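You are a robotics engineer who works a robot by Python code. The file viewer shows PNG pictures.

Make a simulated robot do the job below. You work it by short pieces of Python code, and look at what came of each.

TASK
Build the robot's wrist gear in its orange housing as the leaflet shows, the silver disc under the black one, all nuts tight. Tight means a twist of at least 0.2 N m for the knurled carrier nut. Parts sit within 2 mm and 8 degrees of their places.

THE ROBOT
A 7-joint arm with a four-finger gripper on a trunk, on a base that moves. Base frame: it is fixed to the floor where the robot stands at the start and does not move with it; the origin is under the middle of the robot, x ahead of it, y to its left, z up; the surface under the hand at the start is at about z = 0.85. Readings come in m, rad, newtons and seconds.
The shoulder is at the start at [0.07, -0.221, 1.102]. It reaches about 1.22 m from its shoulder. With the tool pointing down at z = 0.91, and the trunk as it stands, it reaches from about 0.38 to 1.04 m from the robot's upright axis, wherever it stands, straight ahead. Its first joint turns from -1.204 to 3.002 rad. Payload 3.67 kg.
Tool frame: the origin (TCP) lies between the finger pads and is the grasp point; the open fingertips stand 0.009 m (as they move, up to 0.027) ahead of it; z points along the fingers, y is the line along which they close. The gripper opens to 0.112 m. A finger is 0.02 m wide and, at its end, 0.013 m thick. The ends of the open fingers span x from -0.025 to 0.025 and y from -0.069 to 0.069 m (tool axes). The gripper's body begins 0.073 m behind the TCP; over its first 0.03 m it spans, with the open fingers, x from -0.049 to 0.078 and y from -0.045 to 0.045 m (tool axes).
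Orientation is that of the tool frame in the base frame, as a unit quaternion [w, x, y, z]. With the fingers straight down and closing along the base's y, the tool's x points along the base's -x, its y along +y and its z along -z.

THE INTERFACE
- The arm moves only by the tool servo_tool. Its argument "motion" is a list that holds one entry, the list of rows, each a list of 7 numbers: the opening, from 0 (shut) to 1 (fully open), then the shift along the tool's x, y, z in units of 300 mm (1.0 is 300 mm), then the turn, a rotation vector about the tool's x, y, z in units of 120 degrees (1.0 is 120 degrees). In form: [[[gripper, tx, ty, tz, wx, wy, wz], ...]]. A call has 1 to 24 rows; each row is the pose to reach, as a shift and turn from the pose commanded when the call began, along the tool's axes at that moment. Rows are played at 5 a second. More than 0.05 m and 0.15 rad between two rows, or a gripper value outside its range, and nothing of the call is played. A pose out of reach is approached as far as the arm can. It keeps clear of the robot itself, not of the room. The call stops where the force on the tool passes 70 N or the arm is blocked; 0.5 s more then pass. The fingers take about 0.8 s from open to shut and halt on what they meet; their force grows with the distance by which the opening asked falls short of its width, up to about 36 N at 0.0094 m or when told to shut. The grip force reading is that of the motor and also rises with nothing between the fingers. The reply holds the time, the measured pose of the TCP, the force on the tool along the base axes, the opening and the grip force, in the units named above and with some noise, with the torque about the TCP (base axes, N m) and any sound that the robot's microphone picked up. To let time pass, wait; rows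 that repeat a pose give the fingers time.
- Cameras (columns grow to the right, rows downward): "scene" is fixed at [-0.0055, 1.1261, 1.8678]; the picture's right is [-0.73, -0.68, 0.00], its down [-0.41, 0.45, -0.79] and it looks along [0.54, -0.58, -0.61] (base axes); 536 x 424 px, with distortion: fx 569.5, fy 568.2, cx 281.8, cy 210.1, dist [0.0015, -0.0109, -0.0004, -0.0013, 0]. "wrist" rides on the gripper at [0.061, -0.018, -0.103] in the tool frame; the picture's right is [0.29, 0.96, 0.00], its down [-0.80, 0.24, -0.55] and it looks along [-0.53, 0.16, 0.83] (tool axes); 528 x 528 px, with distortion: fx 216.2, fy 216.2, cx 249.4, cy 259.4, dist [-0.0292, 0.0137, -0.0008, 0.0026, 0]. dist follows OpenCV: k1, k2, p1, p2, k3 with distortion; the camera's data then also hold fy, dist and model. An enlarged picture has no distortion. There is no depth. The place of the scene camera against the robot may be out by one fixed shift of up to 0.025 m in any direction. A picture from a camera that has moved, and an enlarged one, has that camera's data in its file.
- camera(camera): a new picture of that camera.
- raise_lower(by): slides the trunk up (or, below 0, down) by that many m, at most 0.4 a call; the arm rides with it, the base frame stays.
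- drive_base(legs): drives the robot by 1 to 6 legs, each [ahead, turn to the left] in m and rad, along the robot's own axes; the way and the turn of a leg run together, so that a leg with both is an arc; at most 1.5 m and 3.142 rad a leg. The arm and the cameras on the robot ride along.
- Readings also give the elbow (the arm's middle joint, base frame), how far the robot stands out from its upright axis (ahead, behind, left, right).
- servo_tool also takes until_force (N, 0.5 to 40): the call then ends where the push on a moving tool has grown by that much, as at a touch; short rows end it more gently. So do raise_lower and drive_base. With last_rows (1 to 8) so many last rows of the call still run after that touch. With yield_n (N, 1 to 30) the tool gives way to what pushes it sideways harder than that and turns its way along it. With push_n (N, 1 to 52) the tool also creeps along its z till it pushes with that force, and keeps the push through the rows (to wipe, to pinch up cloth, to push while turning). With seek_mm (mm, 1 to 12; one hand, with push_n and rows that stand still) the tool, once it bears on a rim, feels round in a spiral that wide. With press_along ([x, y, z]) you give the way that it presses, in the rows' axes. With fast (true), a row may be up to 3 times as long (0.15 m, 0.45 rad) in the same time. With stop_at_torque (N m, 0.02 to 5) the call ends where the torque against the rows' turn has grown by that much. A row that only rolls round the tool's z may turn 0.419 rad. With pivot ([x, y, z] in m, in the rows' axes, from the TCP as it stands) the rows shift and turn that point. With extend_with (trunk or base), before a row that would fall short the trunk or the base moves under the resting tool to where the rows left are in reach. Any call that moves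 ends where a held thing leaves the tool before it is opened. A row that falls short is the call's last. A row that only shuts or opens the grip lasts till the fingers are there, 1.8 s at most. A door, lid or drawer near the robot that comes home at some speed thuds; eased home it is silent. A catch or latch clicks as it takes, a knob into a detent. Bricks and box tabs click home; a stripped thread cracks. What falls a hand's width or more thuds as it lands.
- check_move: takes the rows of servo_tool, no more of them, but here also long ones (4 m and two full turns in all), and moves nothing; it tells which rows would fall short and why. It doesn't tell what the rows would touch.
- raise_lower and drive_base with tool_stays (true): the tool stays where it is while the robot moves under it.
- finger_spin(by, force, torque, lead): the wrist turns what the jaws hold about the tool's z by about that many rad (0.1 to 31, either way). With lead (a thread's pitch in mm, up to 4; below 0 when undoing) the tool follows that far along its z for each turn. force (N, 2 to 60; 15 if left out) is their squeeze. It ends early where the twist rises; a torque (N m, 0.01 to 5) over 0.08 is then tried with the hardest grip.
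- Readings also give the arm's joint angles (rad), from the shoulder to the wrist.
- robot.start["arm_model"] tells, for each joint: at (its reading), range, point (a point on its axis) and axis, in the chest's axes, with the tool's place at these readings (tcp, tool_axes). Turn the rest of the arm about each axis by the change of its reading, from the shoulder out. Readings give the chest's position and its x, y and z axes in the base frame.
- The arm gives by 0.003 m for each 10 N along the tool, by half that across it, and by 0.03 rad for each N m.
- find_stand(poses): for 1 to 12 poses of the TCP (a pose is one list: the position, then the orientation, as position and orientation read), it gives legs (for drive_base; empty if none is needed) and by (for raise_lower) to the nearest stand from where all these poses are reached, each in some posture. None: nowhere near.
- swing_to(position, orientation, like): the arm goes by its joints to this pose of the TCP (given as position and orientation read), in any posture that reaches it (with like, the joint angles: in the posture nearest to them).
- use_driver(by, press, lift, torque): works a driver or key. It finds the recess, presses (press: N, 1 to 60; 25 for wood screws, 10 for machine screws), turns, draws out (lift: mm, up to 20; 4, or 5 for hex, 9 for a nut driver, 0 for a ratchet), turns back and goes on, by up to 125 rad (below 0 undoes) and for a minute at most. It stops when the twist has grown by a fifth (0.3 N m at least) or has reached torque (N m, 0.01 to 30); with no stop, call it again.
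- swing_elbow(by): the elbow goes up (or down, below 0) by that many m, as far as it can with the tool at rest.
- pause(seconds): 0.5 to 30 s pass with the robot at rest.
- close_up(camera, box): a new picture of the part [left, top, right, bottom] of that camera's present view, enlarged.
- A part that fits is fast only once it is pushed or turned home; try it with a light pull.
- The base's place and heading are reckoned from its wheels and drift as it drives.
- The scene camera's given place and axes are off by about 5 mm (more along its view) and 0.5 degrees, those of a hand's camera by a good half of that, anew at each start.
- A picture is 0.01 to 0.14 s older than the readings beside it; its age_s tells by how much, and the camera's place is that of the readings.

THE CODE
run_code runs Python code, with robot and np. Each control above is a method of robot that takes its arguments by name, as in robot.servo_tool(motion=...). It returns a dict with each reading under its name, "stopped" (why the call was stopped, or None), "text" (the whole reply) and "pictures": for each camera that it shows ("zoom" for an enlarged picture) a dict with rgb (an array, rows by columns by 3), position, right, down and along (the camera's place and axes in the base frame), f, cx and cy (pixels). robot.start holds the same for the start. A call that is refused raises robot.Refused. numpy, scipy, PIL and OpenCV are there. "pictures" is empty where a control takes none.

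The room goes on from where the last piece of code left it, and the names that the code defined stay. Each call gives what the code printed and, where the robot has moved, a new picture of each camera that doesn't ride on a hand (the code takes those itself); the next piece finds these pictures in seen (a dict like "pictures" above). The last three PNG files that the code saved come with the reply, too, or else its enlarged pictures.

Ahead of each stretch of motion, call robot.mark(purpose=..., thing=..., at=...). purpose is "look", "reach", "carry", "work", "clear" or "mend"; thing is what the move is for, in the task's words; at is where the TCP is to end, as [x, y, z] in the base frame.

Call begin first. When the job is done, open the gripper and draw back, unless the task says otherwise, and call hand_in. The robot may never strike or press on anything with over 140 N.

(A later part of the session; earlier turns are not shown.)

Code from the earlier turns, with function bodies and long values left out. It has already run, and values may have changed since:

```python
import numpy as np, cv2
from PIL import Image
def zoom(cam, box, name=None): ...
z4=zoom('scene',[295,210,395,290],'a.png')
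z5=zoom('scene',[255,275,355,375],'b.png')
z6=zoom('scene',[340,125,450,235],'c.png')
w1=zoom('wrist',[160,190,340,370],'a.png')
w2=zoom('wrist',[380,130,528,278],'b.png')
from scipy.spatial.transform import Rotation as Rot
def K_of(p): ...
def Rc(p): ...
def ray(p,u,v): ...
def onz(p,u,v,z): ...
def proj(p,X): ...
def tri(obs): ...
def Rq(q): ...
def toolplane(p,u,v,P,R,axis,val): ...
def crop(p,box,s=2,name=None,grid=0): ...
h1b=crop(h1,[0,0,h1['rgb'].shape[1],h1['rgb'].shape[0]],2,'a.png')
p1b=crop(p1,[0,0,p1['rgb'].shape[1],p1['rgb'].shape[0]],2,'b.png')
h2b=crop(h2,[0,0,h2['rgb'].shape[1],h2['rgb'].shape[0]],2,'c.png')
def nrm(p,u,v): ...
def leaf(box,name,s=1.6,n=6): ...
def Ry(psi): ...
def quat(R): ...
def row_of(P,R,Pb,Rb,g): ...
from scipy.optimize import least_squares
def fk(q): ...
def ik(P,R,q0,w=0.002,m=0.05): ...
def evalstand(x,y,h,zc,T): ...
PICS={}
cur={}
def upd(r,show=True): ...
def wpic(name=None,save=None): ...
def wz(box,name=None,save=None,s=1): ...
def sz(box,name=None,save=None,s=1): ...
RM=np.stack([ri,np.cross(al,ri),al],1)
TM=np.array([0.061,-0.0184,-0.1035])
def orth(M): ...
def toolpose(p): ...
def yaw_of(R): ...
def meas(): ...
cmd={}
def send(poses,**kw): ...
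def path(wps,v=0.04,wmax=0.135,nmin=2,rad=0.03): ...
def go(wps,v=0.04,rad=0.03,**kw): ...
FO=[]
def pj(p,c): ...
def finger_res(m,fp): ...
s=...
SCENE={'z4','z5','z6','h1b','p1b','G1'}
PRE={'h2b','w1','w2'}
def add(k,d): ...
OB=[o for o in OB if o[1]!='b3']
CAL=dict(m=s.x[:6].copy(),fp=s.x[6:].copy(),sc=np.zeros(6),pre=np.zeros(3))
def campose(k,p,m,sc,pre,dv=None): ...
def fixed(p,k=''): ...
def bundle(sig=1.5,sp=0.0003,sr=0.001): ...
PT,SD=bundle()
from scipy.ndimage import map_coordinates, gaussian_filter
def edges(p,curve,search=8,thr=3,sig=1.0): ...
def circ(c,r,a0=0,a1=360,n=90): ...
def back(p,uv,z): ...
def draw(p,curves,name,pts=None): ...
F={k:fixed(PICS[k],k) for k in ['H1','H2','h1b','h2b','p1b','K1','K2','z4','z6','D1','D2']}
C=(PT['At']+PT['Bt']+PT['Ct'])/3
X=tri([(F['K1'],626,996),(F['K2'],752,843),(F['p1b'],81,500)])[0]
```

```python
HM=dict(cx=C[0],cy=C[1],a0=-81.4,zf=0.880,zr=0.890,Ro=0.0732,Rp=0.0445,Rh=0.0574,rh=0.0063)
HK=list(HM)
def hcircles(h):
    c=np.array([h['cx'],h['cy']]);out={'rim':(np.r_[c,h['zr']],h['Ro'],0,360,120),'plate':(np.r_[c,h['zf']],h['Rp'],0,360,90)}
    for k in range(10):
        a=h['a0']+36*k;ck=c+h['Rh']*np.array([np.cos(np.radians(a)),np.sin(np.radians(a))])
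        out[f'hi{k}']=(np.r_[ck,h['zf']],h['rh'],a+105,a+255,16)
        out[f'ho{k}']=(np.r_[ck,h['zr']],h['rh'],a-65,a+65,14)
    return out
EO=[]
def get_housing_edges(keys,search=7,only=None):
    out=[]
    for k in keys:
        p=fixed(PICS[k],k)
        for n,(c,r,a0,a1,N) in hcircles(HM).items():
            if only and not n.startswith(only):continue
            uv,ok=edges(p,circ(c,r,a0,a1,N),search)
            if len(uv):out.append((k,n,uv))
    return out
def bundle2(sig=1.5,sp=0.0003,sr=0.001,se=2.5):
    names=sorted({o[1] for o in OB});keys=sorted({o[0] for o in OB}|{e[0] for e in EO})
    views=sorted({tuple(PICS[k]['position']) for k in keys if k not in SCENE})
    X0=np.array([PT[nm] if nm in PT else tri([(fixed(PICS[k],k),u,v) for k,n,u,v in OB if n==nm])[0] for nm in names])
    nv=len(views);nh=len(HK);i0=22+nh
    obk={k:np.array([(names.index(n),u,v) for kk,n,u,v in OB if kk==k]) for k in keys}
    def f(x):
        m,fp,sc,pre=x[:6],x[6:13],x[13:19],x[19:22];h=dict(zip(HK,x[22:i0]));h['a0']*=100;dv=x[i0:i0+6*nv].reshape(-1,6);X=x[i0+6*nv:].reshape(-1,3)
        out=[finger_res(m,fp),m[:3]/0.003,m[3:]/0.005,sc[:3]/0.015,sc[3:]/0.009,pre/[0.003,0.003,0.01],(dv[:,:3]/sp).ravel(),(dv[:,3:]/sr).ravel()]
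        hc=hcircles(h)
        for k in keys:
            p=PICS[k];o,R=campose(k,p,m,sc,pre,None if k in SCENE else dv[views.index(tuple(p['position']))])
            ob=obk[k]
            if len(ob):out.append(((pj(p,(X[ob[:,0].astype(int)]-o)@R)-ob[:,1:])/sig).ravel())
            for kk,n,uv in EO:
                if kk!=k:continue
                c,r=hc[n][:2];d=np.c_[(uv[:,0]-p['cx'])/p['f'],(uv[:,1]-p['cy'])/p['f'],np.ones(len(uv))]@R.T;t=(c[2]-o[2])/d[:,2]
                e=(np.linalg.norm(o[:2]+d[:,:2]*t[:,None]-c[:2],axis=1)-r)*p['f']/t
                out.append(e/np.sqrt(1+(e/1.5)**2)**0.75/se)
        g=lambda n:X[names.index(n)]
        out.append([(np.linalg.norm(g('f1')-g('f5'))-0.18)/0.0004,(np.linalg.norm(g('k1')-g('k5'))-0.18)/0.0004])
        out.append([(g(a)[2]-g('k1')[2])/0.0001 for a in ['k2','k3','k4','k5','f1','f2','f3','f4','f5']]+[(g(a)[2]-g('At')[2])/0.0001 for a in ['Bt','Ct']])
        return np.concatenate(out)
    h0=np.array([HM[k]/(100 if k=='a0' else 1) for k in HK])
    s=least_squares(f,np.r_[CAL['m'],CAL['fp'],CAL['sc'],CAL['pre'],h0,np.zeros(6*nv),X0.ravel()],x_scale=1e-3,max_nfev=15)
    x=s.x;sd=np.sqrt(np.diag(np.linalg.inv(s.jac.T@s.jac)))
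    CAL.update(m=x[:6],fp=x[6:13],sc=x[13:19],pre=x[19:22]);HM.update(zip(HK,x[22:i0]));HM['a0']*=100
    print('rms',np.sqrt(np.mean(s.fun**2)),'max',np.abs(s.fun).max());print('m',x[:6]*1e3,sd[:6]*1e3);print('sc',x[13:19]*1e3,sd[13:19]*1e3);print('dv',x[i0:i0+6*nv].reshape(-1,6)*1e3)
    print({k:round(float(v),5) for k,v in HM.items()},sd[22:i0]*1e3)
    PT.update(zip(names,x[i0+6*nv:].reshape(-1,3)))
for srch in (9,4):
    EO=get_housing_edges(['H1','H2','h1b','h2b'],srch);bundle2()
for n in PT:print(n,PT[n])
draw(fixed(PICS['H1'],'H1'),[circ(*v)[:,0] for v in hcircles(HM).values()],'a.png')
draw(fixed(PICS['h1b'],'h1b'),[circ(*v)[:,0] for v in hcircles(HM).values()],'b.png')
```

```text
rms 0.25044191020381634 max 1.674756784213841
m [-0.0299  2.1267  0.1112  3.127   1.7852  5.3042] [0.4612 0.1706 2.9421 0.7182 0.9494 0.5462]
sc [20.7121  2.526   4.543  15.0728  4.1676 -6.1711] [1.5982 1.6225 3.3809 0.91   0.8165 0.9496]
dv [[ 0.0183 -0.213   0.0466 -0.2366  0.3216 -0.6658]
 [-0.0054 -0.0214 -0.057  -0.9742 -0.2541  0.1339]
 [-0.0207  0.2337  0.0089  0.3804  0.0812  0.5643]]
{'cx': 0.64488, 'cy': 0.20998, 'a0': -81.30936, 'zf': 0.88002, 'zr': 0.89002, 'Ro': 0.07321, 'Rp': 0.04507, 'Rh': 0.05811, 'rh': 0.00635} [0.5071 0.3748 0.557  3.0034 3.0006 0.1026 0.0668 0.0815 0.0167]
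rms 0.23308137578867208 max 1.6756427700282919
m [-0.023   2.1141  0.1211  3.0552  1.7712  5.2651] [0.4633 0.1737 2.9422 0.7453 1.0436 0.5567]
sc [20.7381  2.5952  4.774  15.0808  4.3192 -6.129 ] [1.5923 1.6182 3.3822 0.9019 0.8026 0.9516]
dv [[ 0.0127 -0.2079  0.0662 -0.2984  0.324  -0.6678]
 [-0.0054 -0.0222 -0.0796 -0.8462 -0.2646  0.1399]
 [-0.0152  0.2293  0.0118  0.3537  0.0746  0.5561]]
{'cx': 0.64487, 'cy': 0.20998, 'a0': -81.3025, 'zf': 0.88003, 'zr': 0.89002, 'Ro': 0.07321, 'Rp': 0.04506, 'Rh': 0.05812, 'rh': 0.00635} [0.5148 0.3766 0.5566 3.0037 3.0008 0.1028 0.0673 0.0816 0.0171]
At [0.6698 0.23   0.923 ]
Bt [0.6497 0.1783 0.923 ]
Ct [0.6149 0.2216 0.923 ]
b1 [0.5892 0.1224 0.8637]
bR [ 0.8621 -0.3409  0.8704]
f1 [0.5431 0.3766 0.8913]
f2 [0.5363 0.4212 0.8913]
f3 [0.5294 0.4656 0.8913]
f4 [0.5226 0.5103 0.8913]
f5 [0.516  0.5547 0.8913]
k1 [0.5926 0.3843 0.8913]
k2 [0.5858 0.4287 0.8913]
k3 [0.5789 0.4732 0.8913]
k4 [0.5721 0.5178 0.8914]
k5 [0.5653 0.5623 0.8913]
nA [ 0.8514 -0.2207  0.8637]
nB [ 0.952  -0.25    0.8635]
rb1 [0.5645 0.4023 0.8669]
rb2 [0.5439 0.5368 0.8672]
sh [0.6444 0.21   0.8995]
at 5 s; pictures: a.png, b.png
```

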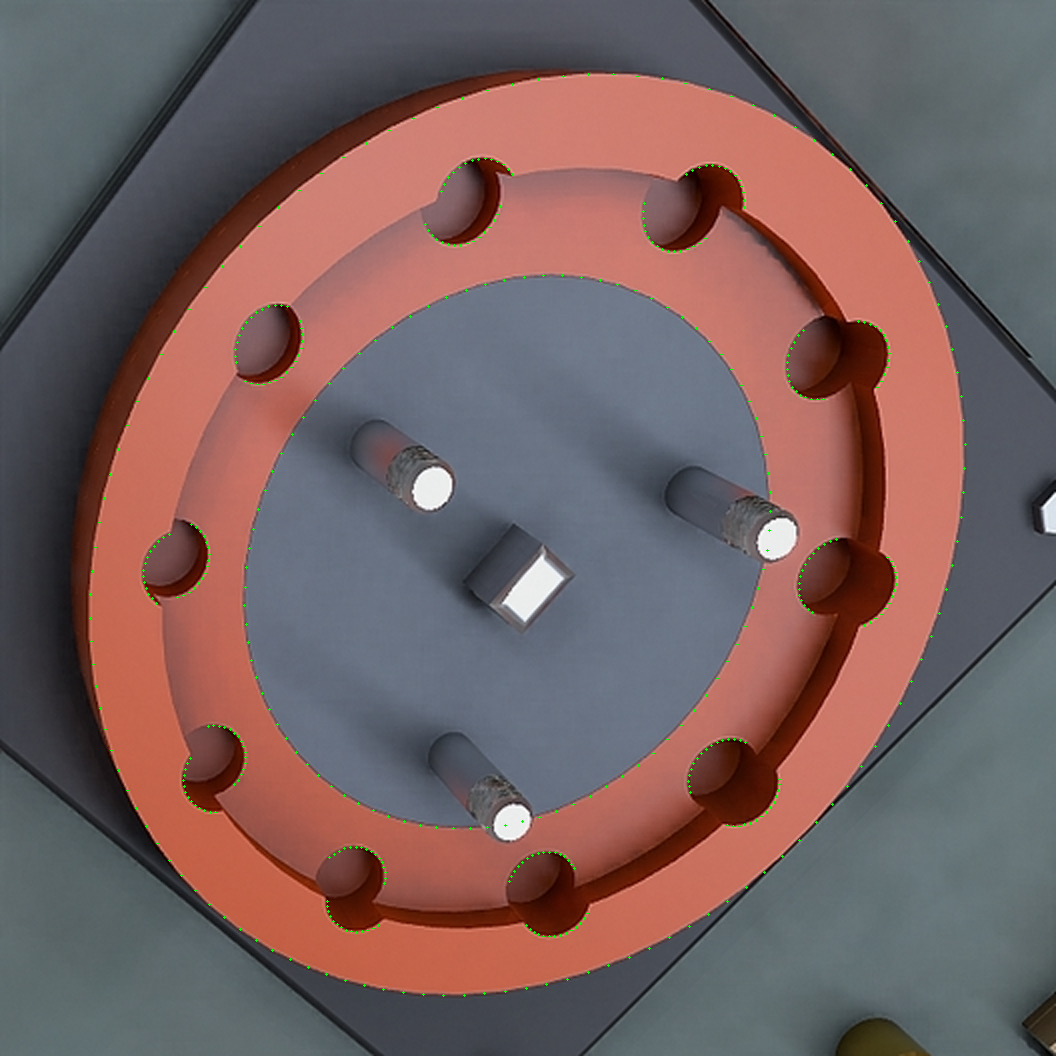

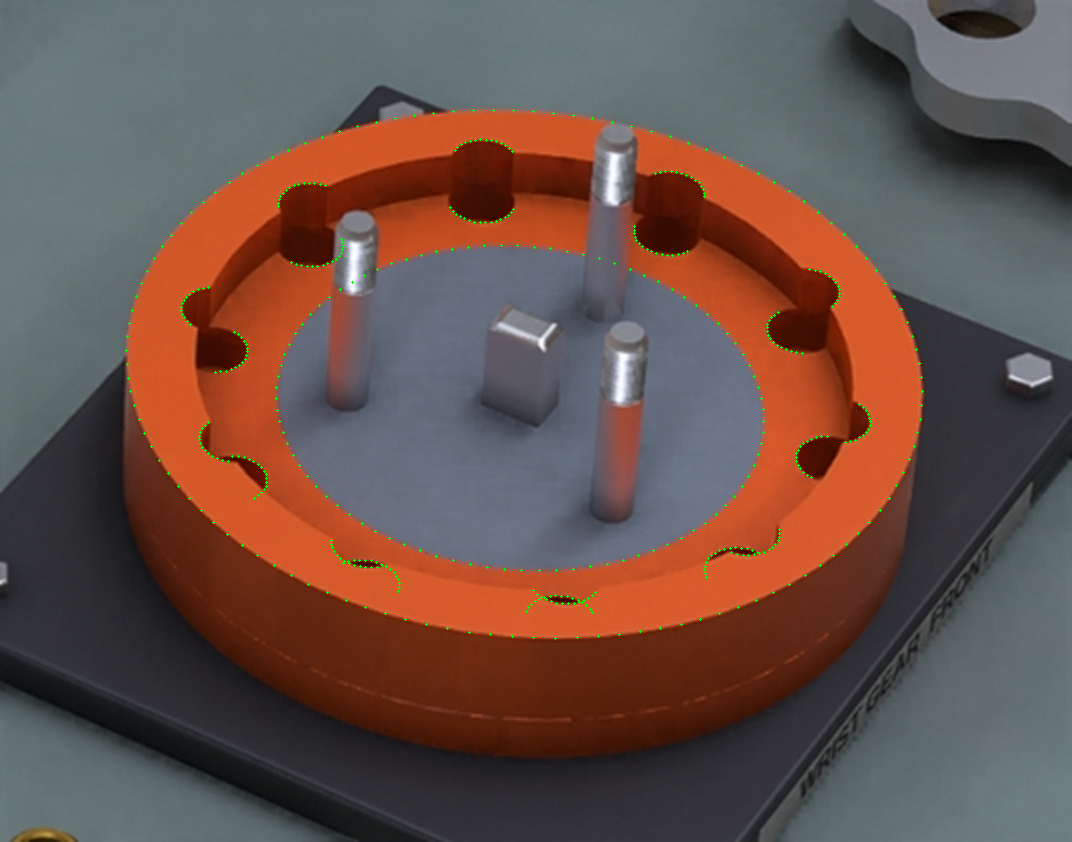

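```python
# hole depth from H1
p=fixed(PICS['H1'],'H1');hc=hcircles(HM)
for k in [0,9,8]:
    c=hc[f'hi{k}'][0]
    for d in [0.008,0.010,0.012,0.014]:
        uv=proj(p,circ(c-[0,0,d],0.00635,n=360)[:,0]);print(k,d,uv[:,0].max().round(1),uv[:,1].max().round(1),end=' | ')
    print()
crop(PICS['H1'],[120,130,560,620],2,'b.png')
robot.mark(purpose='reach',thing='ring pin 1',at=[0.5926,0.3843,0.904])
k1=PT['k1']
go([([k1[0],k1[1],0.975],Ry(8.7),0.028),([k1[0],k1[1],0.94],Ry(8.7),0.028)])
W3=wpic('W3','a.png')
```

```text
0 0.008 293.2 377.4 | 0 0.01 291.0 375.9 | 0 0.012 288.9 374.3 | 0 0.014 286.7 372.8 | 
9 0.008 488.9 241.0 | 9 0.01 485.8 239.9 | 9 0.012 482.8 238.9 | 9 0.014 479.7 237.9 | 
8 0.008 706.7 247.2 | 8 0.01 702.7 246.1 | 8 0.012 698.7 245.1 | 8 0.014 694.8 244.1 | 
t=7.2 P=[0.5911 0.3837 0.9397] yaw=8.95 tilt=[0.0017 0.0041] F=[-0.1, -0.5, -0.4] T=[-0.02, -0.01, 0.02] w=0.0277 ff=0.2 stop=None
    ["joints allow a turn about the tool's z of: [0.0, -4.538]"]
   meas [0.592  0.3836 0.9393] yaw 8.85 tilt [0.0013 0.0022] | meas-cmd mm [-0.63 -0.67 -0.66] q [2.539, -0.237, 0.318, 1.777, 0.012, -0.723, 0.745]
at 7 s; pictures: scene, b.png, a.png
```

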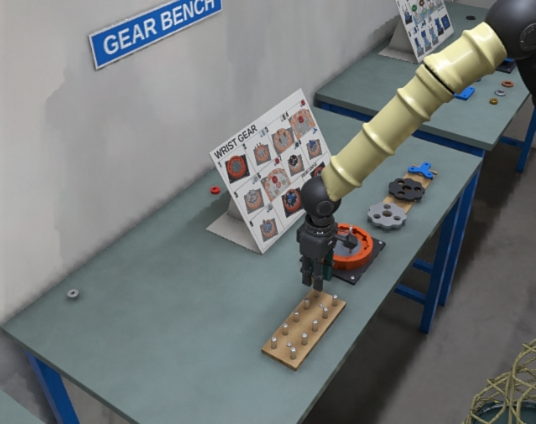

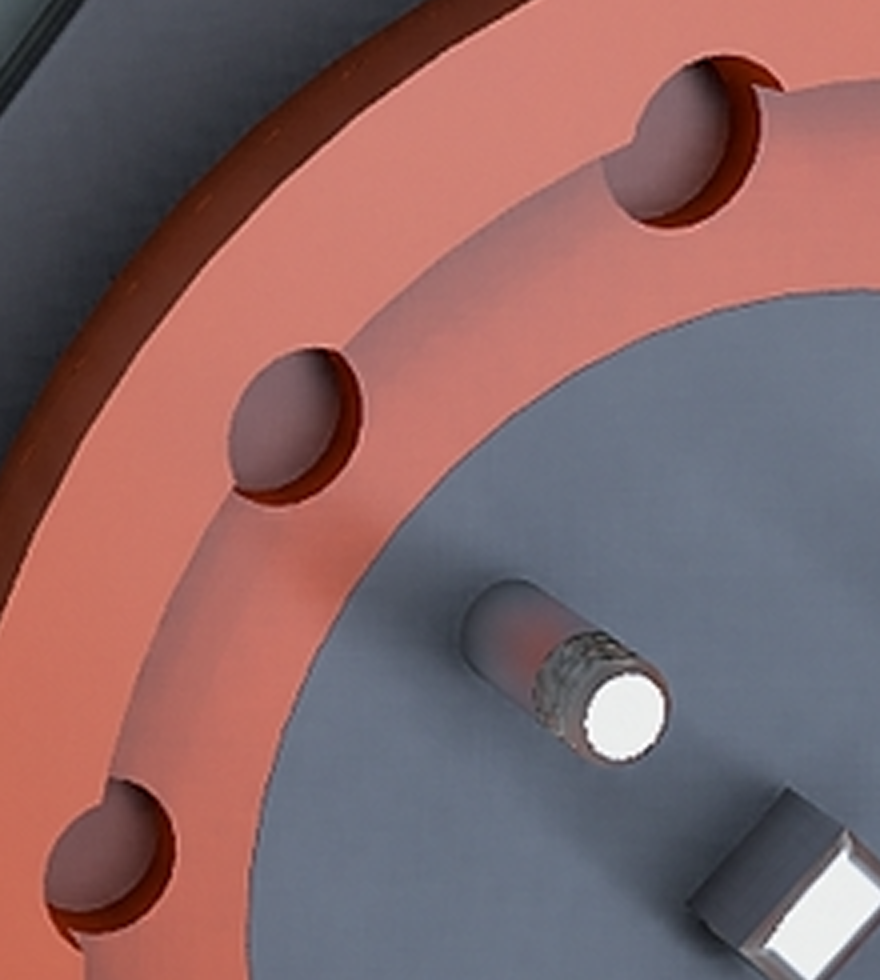

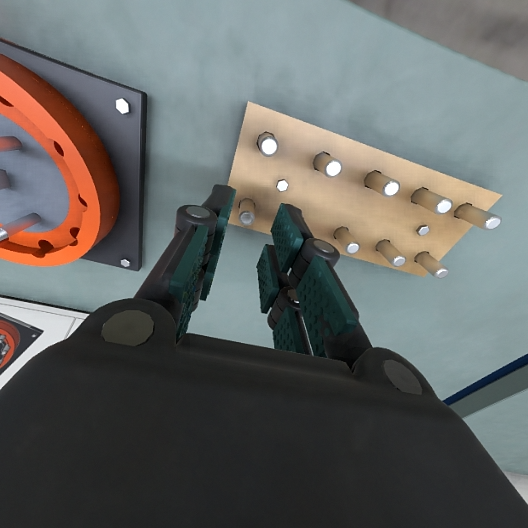

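```python
wz([190,120,350,320],'K3','a.png',2)
wz([330,150,510,290],'K3b',None,2)
wz([0,40,160,280],'H3',None,2)
sz([290,240,350,310],'G3','b.png',2)
p=fixed(PICS['K3'],'K3')
for n in ['k1','f1','f2','rb1']:print(n,proj(p,PT[n]))
```

```text
k1 [[414.1436 525.5332]]
f1 [[531.994 148.528]]
f2 [[870.2306 264.1677]]
rb1 [[601.1754 352.9611]]
at 7 s; pictures: a.png, b.png
```

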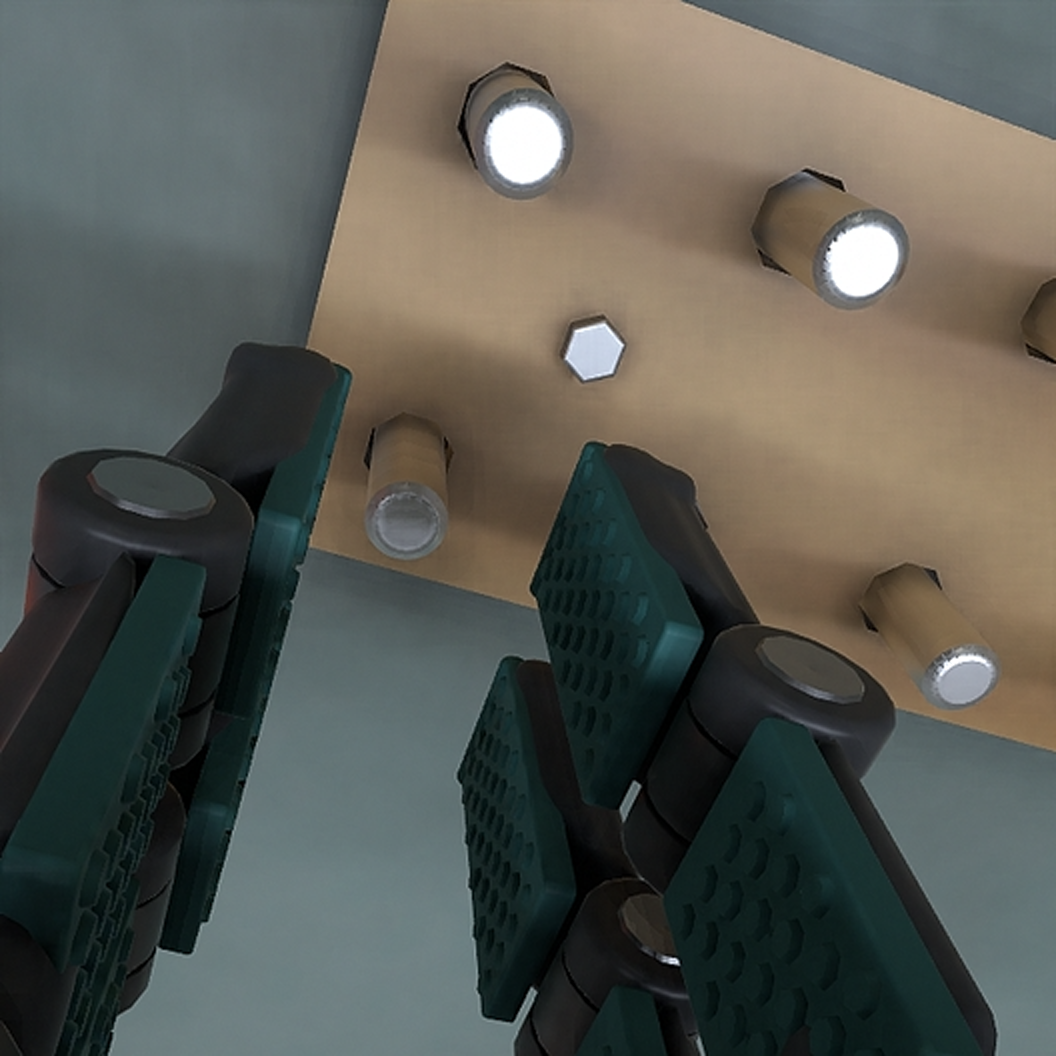

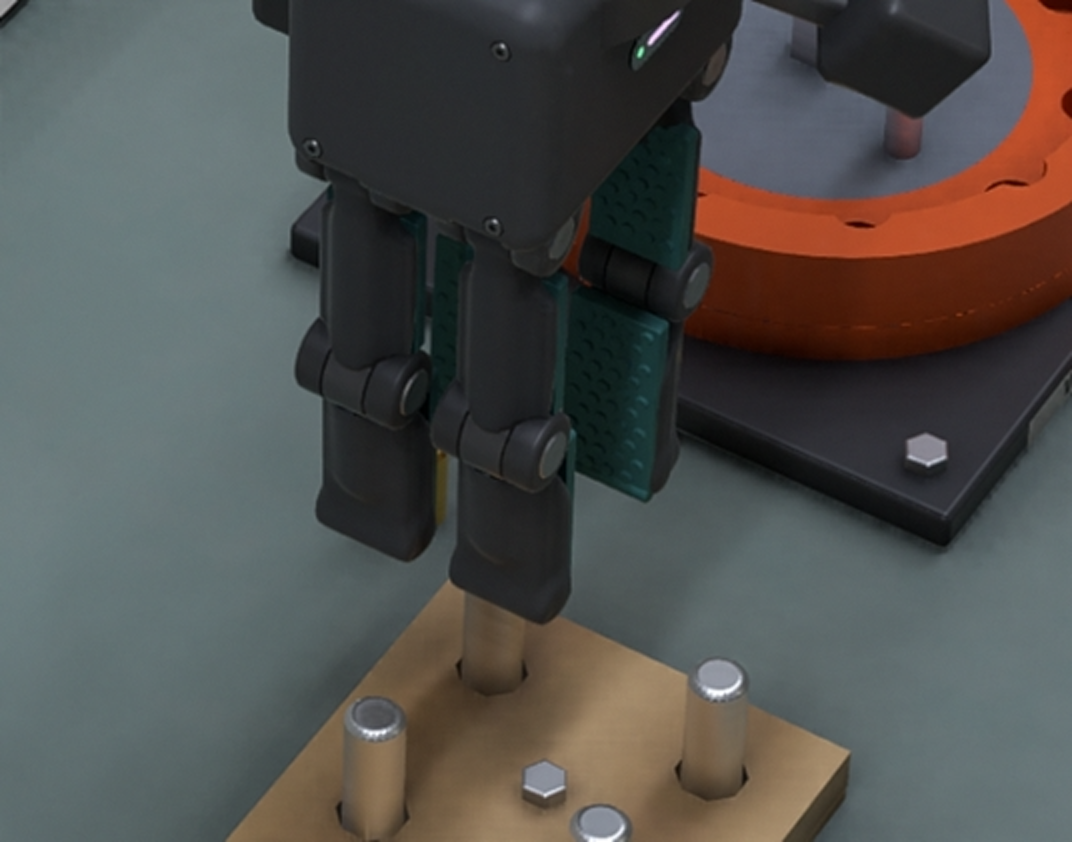

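```python
def camtool(p):
    q=dict(p);q['position']=TM+CAL['m'][:3];q['right'],q['down'],q['along']=(Rot.from_rotvec(CAL['m'][3:]).as_matrix()@RM).T;return q
def onplane(p,u,v,ax,val):
    o,d=ray(p,u,v);return o+d*(val-o[ax])/d[ax]
q=camtool(PICS['K3'])
for uv in [(590,443),(532,592),(505,657),(458,777)]:print(onplane(q,*uv,1,0.0139))
print('left',onplane(q,352,370,0,0.025))
add('K3',dict(k1=(406,521),f1=(524,143),f2=(864,259),rb1=(594,349),k3=(963,677)))
EO+=get_housing_edges(['H3'],12,only=('rim',))
bundle2(sp=0.0006,sr=0.0012)
for n in ['k1','f1','k5','f5']:print(n,PT[n])
g=fixed(PICS['G3'],'G3');print(proj(g,PT['f1']),proj(g,PT['k2']))
print('tip corner',tri([(g,648,502),(fixed(PICS['K3'],'K3'),352,370)]), cur['mP'])
```

```text
[0.0252 0.0139 0.022 ]
[0.0057 0.0139 0.0221]
[-0.0044  0.0139  0.0231]
[-0.0244  0.0139  0.0235]
left [ 0.025  -0.014   0.0235]
rms 0.23366872413468293 max 1.6635699624719462
m [0.1447 2.0727 0.1192 3.0829 1.6371 5.217 ] [0.4746 0.1788 2.9424 0.7876 0.9989 0.573 ]
sc [21.6111  1.1725  3.8195 14.9721  4.3456 -6.4586] [1.5337 1.5339 3.4001 0.8966 0.8032 0.9562]
dv [[ 0.1928  0.6879  0.2473 -0.4147 -0.796   1.2814]
 [-0.0228 -0.6771  0.0983 -0.3262  0.5483 -1.0295]
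 [-0.0278 -0.0687 -0.2225 -0.9399 -0.2703  0.1487]
 [-0.1756  0.0572 -0.1281  0.0477  0.4135  0.2511]]
{'cx': 0.64459, 'cy': 0.20943, 'a0': -81.3195, 'zf': 0.88045, 'zr': 0.89043, 'Ro': 0.07311, 'Rp': 0.04501, 'Rh': 0.05804, 'rh': 0.00634} [0.5696 0.4426 0.5606 3.0002 2.9976 0.1007 0.0661 0.0802 0.017 ]
k1 [0.5925 0.3835 0.8917]
f1 [0.543  0.3759 0.8917]
k5 [0.5653 0.5614 0.8917]
f5 [0.5159 0.5539 0.8917]
[[718.0183 677.319 ]] [[375.5684 716.254 ]]
tip corner (array([0.5697, 0.366 , 0.9141]), [0.00010088972662831072, 0.00010088972662838606]) [0.592  0.3836 0.9393]
at 7 s; pictures: none, as the robot has not moved
```

```python
tgt=cmd['P']+np.array([0.0003,-0.0008,-0.0373])
ps=path([(tgt,cmd['R'],0.022)],v=0.015)+[(tgt,cmd['R'],0.0)]
send(ps)
wz([190,150,330,330],'K4','a.png',2)
sz([292,255,342,310],'G4','b.png',2)
```

```text
t=9.0 P=[0.5919 0.3834 0.9005] yaw=8.49 tilt=[-0.0041  0.0017] F=[0.0, -0.4, -0.9] T=[0.01, 0.01, 0.0] w=0.0048 ff=33.6 stop=None
    ["joints allow a turn about the tool's z of: [0.0, -4.538]"]
   meas [0.5916 0.3844 0.9027] yaw 8.56 tilt [-0.0007  0.0002] | meas-cmd mm [-1.29  0.94 -0.03] q [2.487, -0.251, 0.304, 1.78, 0.016, -0.667, 0.747]
at 9 s; pictures: scene, a.png, b.png
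```

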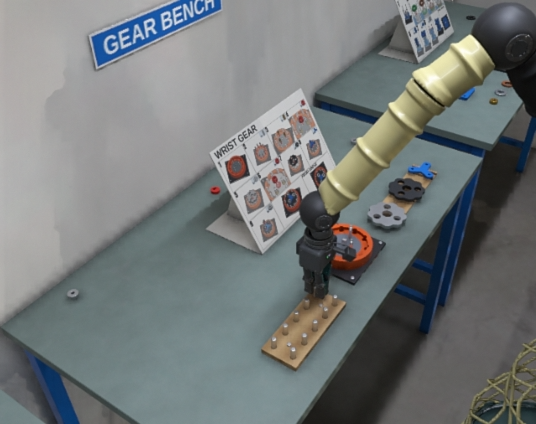

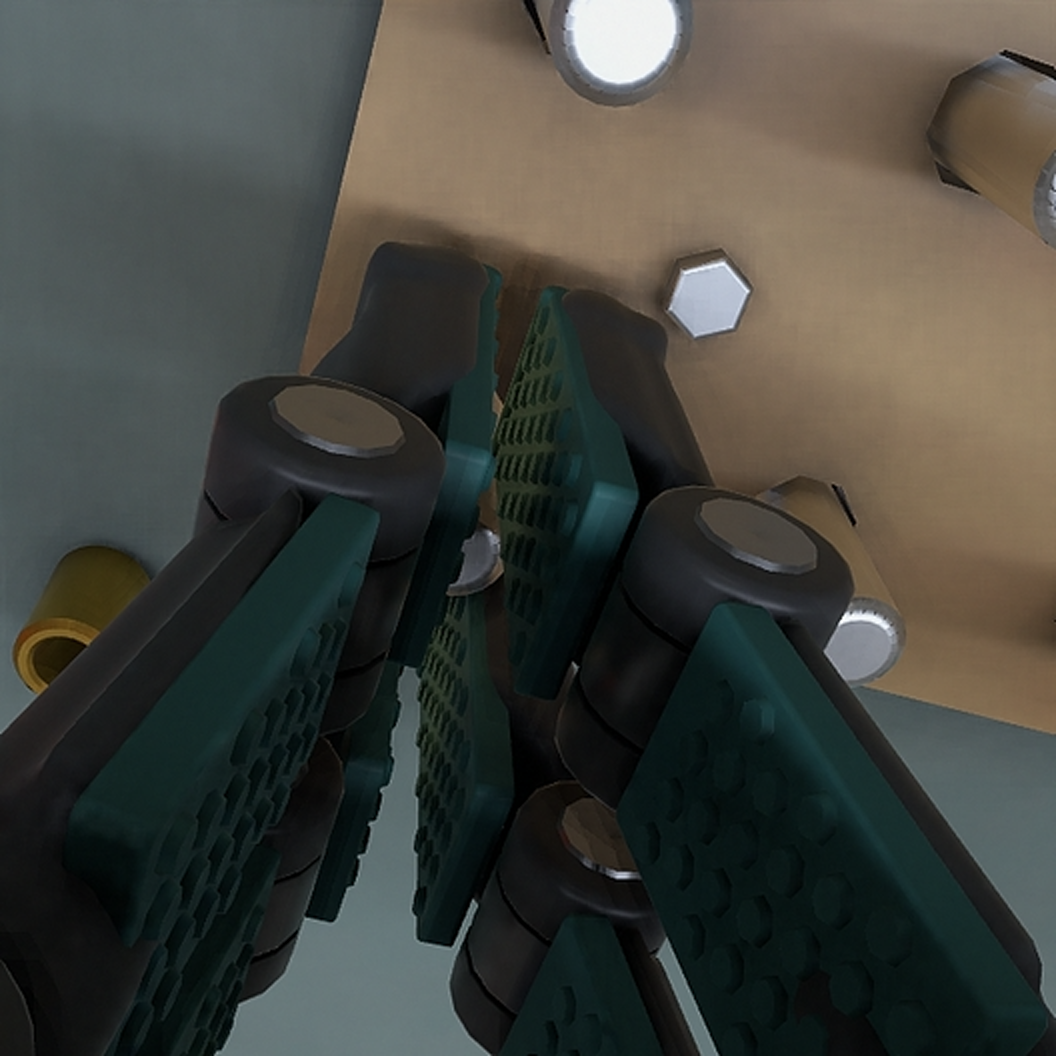

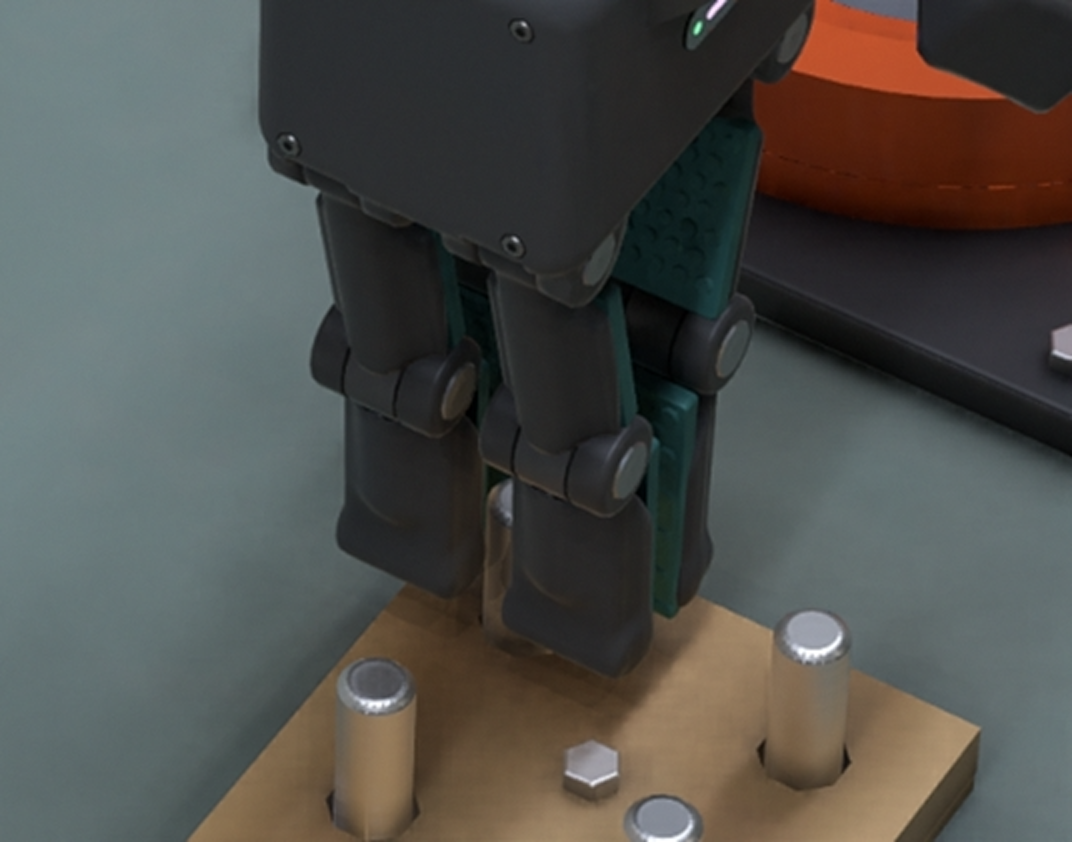

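```python
def hole(k):
    a=np.radians(HM['a0']+36*k);return np.array([HM['cx']+HM['Rh']*np.cos(a),HM['cy']+HM['Rh']*np.sin(a)])
def box_around(X,pad=6,mins=88):
    W=robot.camera(camera='wrist')['pictures']['wrist'];uv=proj(W,X)
    l,t=np.maximum(uv.min(0)-pad,0);r,b=np.minimum(uv.max(0)+pad,528)
    s=min(528,max(r-l,b-t,mins));cx,cy=(l+r)/2,(t+b)/2
    l=min(max(0,cx-s/2),528-s);t=min(max(0,cy-s/2),528-s)
    return [l,t,l+s,t+s]
def withdv(p,dv):
    q=dict(p);o,R=campose('',p,CAL['m'],CAL['sc'],CAL['pre'],dv);q['position']=o;q['right'],q['down'],q['along']=R.T;return q
def orange(p,uv,rad=4):
    im=p['rgb'].astype(float);m=((im[...,0]>1.35*im[...,1])&(im[...,0]>1.4*im[...,2])&(im[...,0]>55)).astype(np.uint8)
    m=cv2.dilate(m,np.ones((2*rad+1,2*rad+1),np.uint8));i=np.clip(np.round(uv).astype(int),0,[im.shape[1]-1,im.shape[0]-1]);return m[i[:,1],i[:,0]]>0
FILLED=set()
def locate(pics,circles,sp=0.001,sr=0.002,searches=(12,6,3),filt=None,save=None,dv0=None):
    dv=np.zeros(6) if dv0 is None else dv0
    for sr_ in searches:
        E=[]
        for p in pics:
            q=withdv(p,dv)
            for n,(c,r,a0,a1,N) in circles.items():
                cv_=circ(c,r,a0,a1,N)
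                uv,ok=edges(q,cv_,sr_,thr=4)
                if len(uv) and filt is not None:uv=uv[filt(p,uv,n)]
                if len(uv):E.append((p,c,r,uv))
        sc=max(1.0,sr_/4)
        def f(dv,raw=False):
            out=[]
            qs={id(p):withdv(p,dv) for p in pics}
            for p,c,r,uv in E:
                q=qs[id(p)];X=back(q,uv,c[2]);t=(X-q['position'])@q['along']
                e=(np.linalg.norm(X[:,:2]-c[:2],axis=1)-r)*p['f']/t
                out.append(e if raw else np.sign(e)*sc*np.sqrt(np.log1p((e/sc)**2))/2)
            return np.concatenate(out+([] if raw else [dv[:3]/sp,dv[3:]/sr]))
        s=least_squares(f,dv,x_scale=1e-3);dv=s.x
    e=f(dv,True);P,R=toolpose(pics[0]);P=P+dv[:3];R=Rot.from_rotvec(dv[3:]).as_matrix()@R
    print('   locate: inliers',int((abs(e)<1).sum()),'/',len(e),'dv',np.round(dv*1e3,2),'P',P,'yaw %.2f'%yaw_of(R),'tilt',R[:2,2])
    if save:draw(withdv(pics[0],dv),[circ(*v)[:,0] for v in circles.values()],save)
    return P,R,dv
def locate_h(save=None,name=None,plate=True,**kw):
    hc={n:v for n,v in hcircles(HM).items() if not(n[0]=='h' and int(n[2:]) in FILLED) and (plate or n!='plate')}
    hc['rim']=hc['rim'][:4]+(240,)
    p=wz(box_around(circ(*hc['rim'])[:,0]),name,None,2)
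    return locate([p],hc,filt=lambda p,uv,n:orange(p,uv),save=save,**kw)
h=hole(5);print(h)
robot.mark(purpose='carry',thing='ring pin 1',at=[h[0],h[1],0.919])
g0=cmd['P'].copy()
go([(g0+[0,0,0.065],cmd['R'],0),([h[0],h[1],0.968],cmd['R'],0),([h[0],h[1],0.946],cmd['R'],0)],rad=0.03)
Pt,Rt,dv=locate_h('a.png','H5')
sz([310,215,375,280],'G5','b.png',2)
```

```text
[0.6358 0.2668]
t=10.8 P=[0.6342 0.2657 0.9454] yaw=8.49 tilt=[-0.004  -0.0003] F=[0.1, -0.5, -0.2] T=[-0.01, -0.01, 0.01] w=0.0037 ff=33.5 stop=None
    ["joints allow a turn about the tool's z of: [0.698, -4.538]"]
   meas [0.6348 0.2654 0.9464] yaw 8.46 tilt [-0.0012 -0.0003] | meas-cmd mm [-1.03 -1.37  0.42] q [2.592, -0.087, 0.213, 1.925, -0.058, -0.663, 0.641]
   locate: inliers 459 / 462 dv [0.09 0.38 0.01 1.18 0.66 1.9 ] P [0.6349 0.2658 0.9464] yaw 8.57 tilt [-0.0018  0.0009]
at 11 s; pictures: scene, a.png, b.png
```

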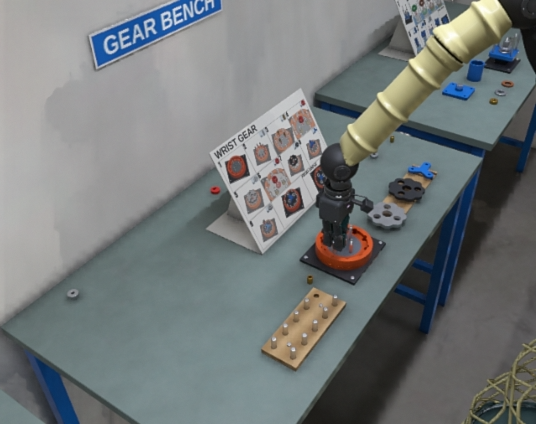

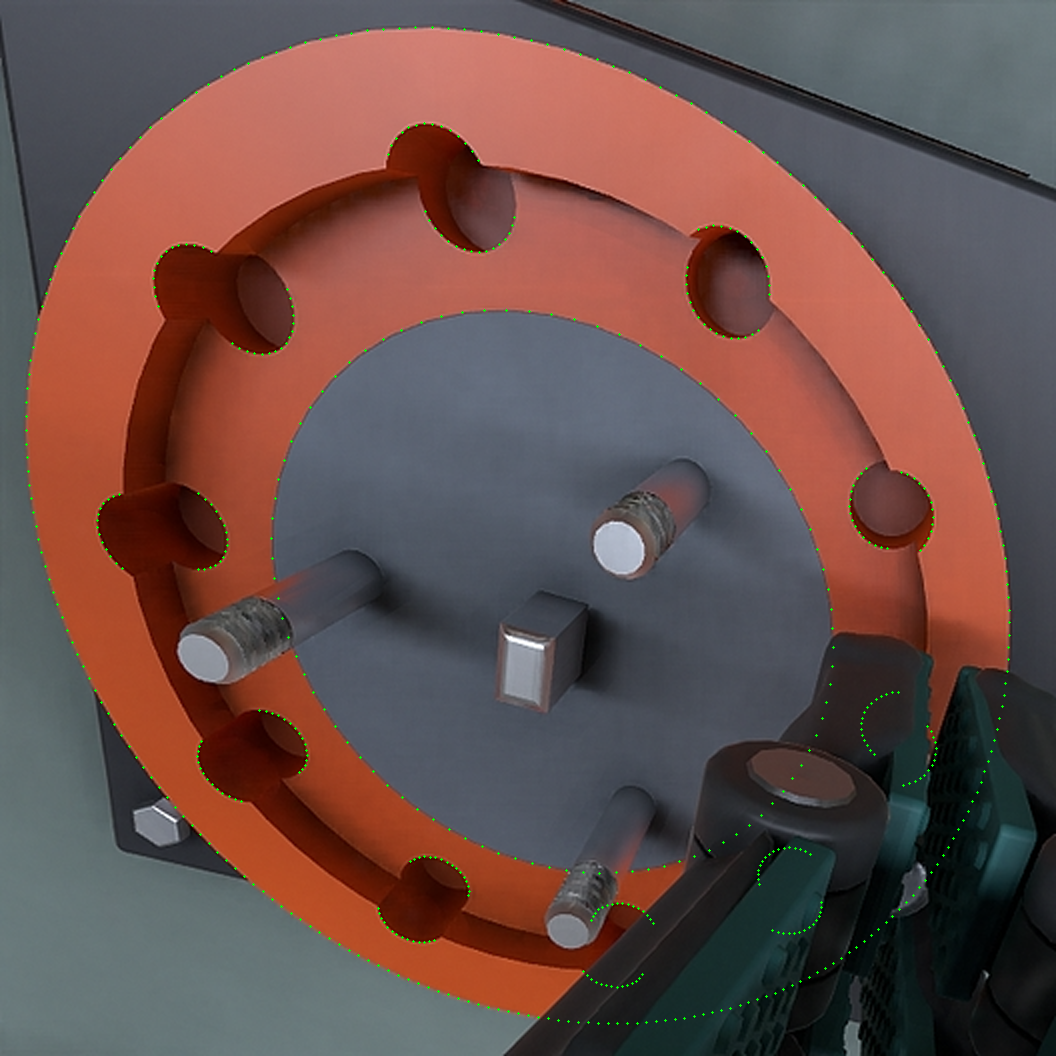

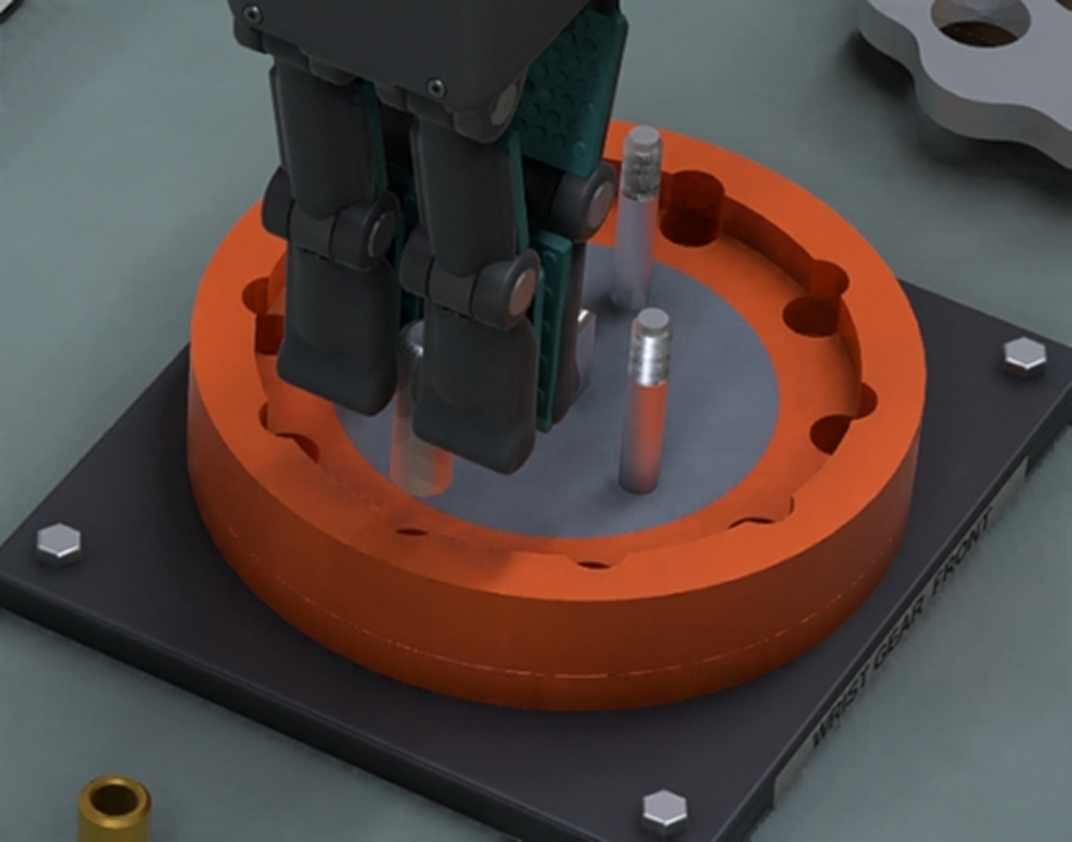

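```python
g=fixed(PICS['G5'],'G5')
cs=[circ(Pt+Rt[:,2]*0.0470,0.006)[:,0],circ(Pt+Rt[:,2]*0.0485,0.0045)[:,0],circ(np.r_[h,HM['zr']],0.00635)[:,0]]
gg=crop(g,[330,300,530,600],3)
draw(gg,cs,'a.png')
```

```text
at 11 s; pictures: a.png
```

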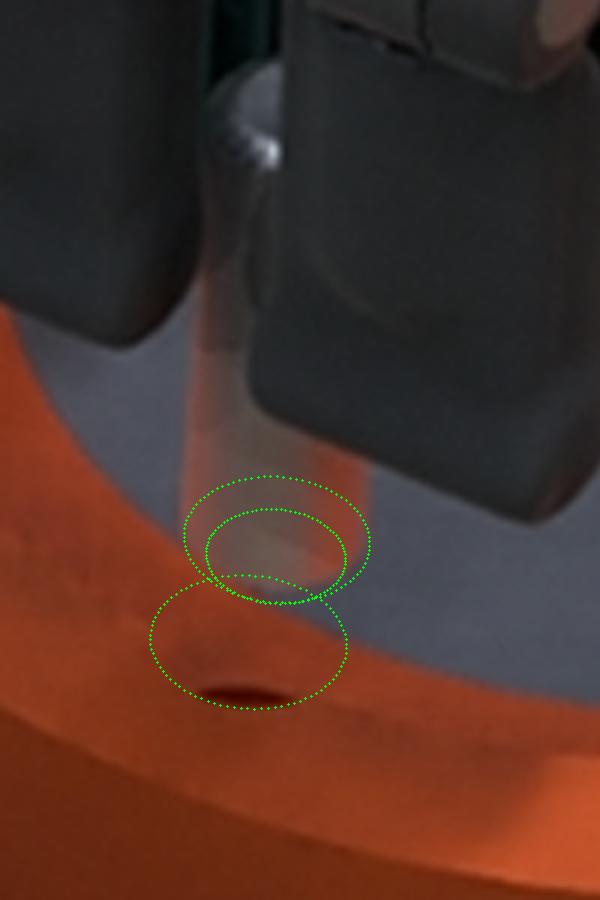

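```python
def insert(xy,Pt,Rt,off,zend,first=0.003,step=0.005,force=6,g=None,dyaw=0,**kw):
    """off: tool-frame point of the part that must come over xy; zend: true TCP z at the end"""
    tip=Pt+Rt@np.array(off);d=np.r_[np.array(xy)-tip[:2],0];dz=Pt[2]-zend;g=cmd['g'] if g is None else g
    R=Rot.from_euler('z',dyaw,degrees=True).as_matrix()@cmd['R']
    n=max(1,int(np.ceil((dz-first)/step)))
    ps=[(cmd['P']+d-[0,0,first],R,g)]+[(cmd['P']+d-[0,0,first+(dz-first)*(i+1)/n],R,g) for i in range(n)]
    print('   correction mm',np.round(d*1e3,2))
    return send(ps,until_force=force,**kw)
robot.mark(purpose='work',thing='ring pin 1',at=[h[0],h[1],0.919])
insert(h,Pt,Rt,[0,0,0.0485],0.9175)
Pt2,Rt2,dv=locate_h()
sz([310,215,375,280],'G6','b.png',2)
```

```text
correction mm [1.03 0.95 0.  ]
t=12.2 P=[0.6348 0.267  0.9356] yaw=8.60 tilt=[-0.0058 -0.0024] F=[-3.2, -2.9, 1.3] T=[-0.11, 0.16, -0.01] w=0.0031 ff=33.2 stop=stopped in row 5: the force on the tool changed by as much as was asked; the commanded pose now lies on the row's line, as far along as the tool got
    ["joints allow a turn about the tool's z of: [0.698, -4.538]", "stopped in row 5: the force on the tool changed by as much as was asked; the commanded pose now lies on the row's line, as far along as the tool got"]
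   meas [0.636  0.2671 0.9344] yaw 8.55 tilt [-0.0052 -0.0023] | meas-cmd mm [0. 0. 0.] q [2.574, -0.093, 0.211, 1.922, -0.056, -0.653, 0.639]
   locate: inliers 456 / 460 dv [-0.03  0.06  1.95  0.7  -0.5   0.06] P [0.636  0.2672 0.9364] yaw 8.56 tilt [-0.0047 -0.0016]
at 12 s; pictures: scene, b.png
```

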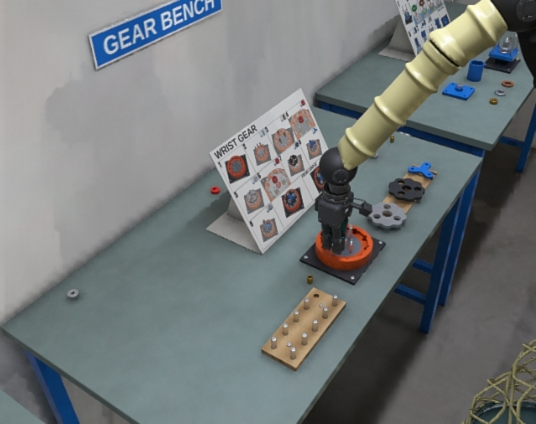

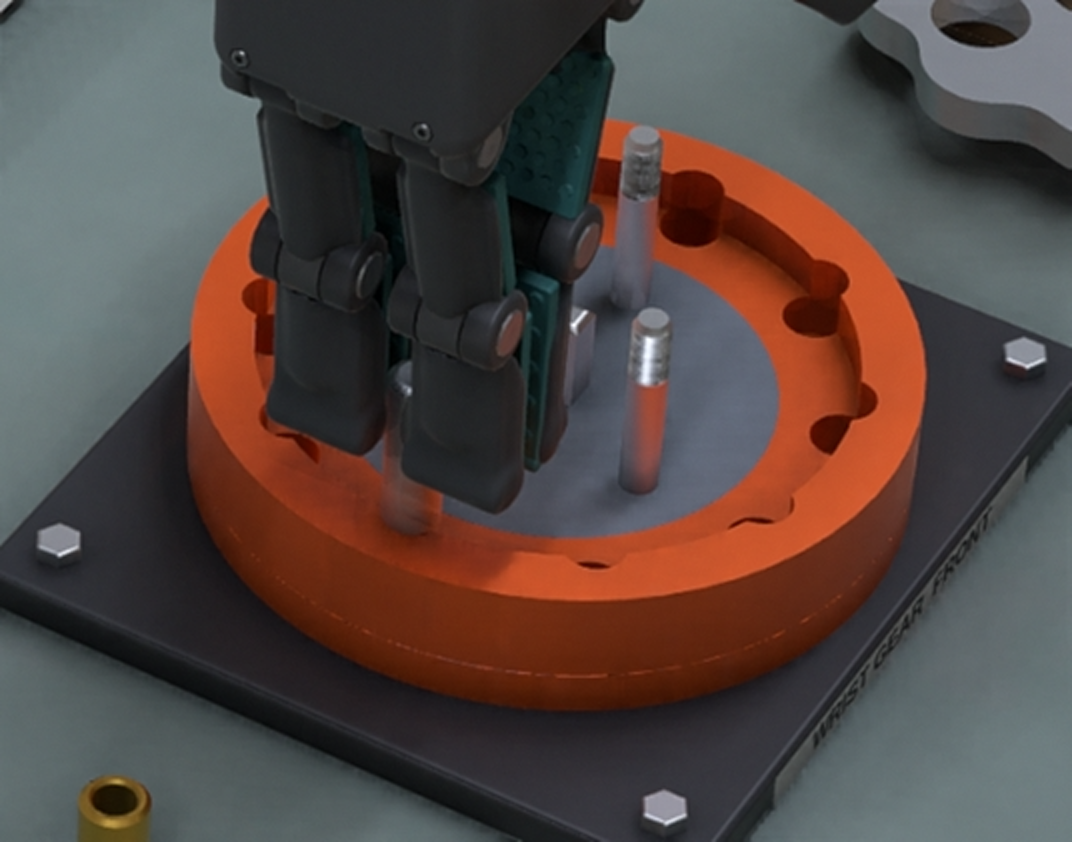

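```python
def send(poses,**kw):
    rows=[row_of(P,R,cmd['P'],cmd['R'],min(1,max(0,g/0.112))) for P,R,g in poses]
    c0=cmd['P'].copy()
    r=upd(robot.servo_tool(motion=[rows],**kw))
    mP,mR=meas();aP=(mP+cur['P'])/2
    cmd['g']=poses[-1][2]
    if r['stopped'] and "row's line" in r['stopped']:
        pts=[c0]+[np.array(p[0],float) for p in poses];best=None
        for i in range(len(poses)):
            a,b=pts[i],pts[i+1];L=np.dot(b-a,b-a)
            t=np.clip(np.dot(aP-a,b-a)/L,0,1) if L>1e-12 else 1
            X=a+t*(b-a);e=np.linalg.norm(X-aP)
            if best is None or e<best[0]:best=(e,X,poses[i][1])
        cmd['P'],cmd['R']=best[1],best[2]
    elif r['stopped'] or kw.get('push_n') or kw.get('yield_n'):
        cmd['P'],cmd['R']=aP,mR
    else:
        cmd['P'],cmd['R']=np.array(poses[-1][0],float),poses[-1][1]
    cur['mP'],cur['mR']=mP,mR
    print('   meas',mP,'yaw %.2f'%yaw_of(mR),'tilt',mR[:2,2],'| cmd',cmd['P'],'q',r['joint angles'])
    return r
_upd=upd
def upd(r,show=True):
    _upd(r,False)
    R=cur['R']
    print(f"t={r['time_s']} P={cur['P']} F={r['wrist_force']} T={r['wrist_torque']} w={r['gripper_width']} ff={r['finger_force']} stop={(r['stopped'] or '')[:90]}")
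    known=('time_s','position','orientation','wrist_force','wrist_torque','gripper_width','finger_force','joint angles','elbow','trunk travel','robot x','stands out','chest','joints allow','stopped in row')
    ex=[l for l in r['text'].split('\n') if not l.startswith(known)]
    if ex: print('   ',ex)
    return r
cmd['P']=np.array([h[0]+0.00103,h[1]+0.00095,0.9357]);cmd['R']=Ry(8.7)
t=np.r_[h+[0.0002,0.0001],0]
send([(t+[0,0,z],cmd['R'],0) for z in [0.932,0.927,0.922,0.9175]],until_force=10)
Pt2,Rt2,dv=locate_h()
sz([310,215,375,280],'G6','b.png',2)
```

```text
t=13.4 P=[0.635  0.2658 0.9194] F=[1.4, -2.5, 0.3] T=[-0.08, -0.01, 0.02] w=0.0031 ff=33.4 stop=
   meas [0.6337 0.2672 0.918 ] yaw 8.49 tilt [-0.0026 -0.001 ] | cmd [0.636  0.2669 0.9175] q [2.552, -0.099, 0.206, 1.929, -0.056, -0.618, 0.641]
   locate: inliers 446 / 457 dv [ 1.76  0.02  0.96  1.55 -0.42  1.  ] P [0.6355 0.2672 0.919 ] yaw 8.55 tilt [-0.0022  0.0005]
at 13 s; pictures: scene, b.png
```

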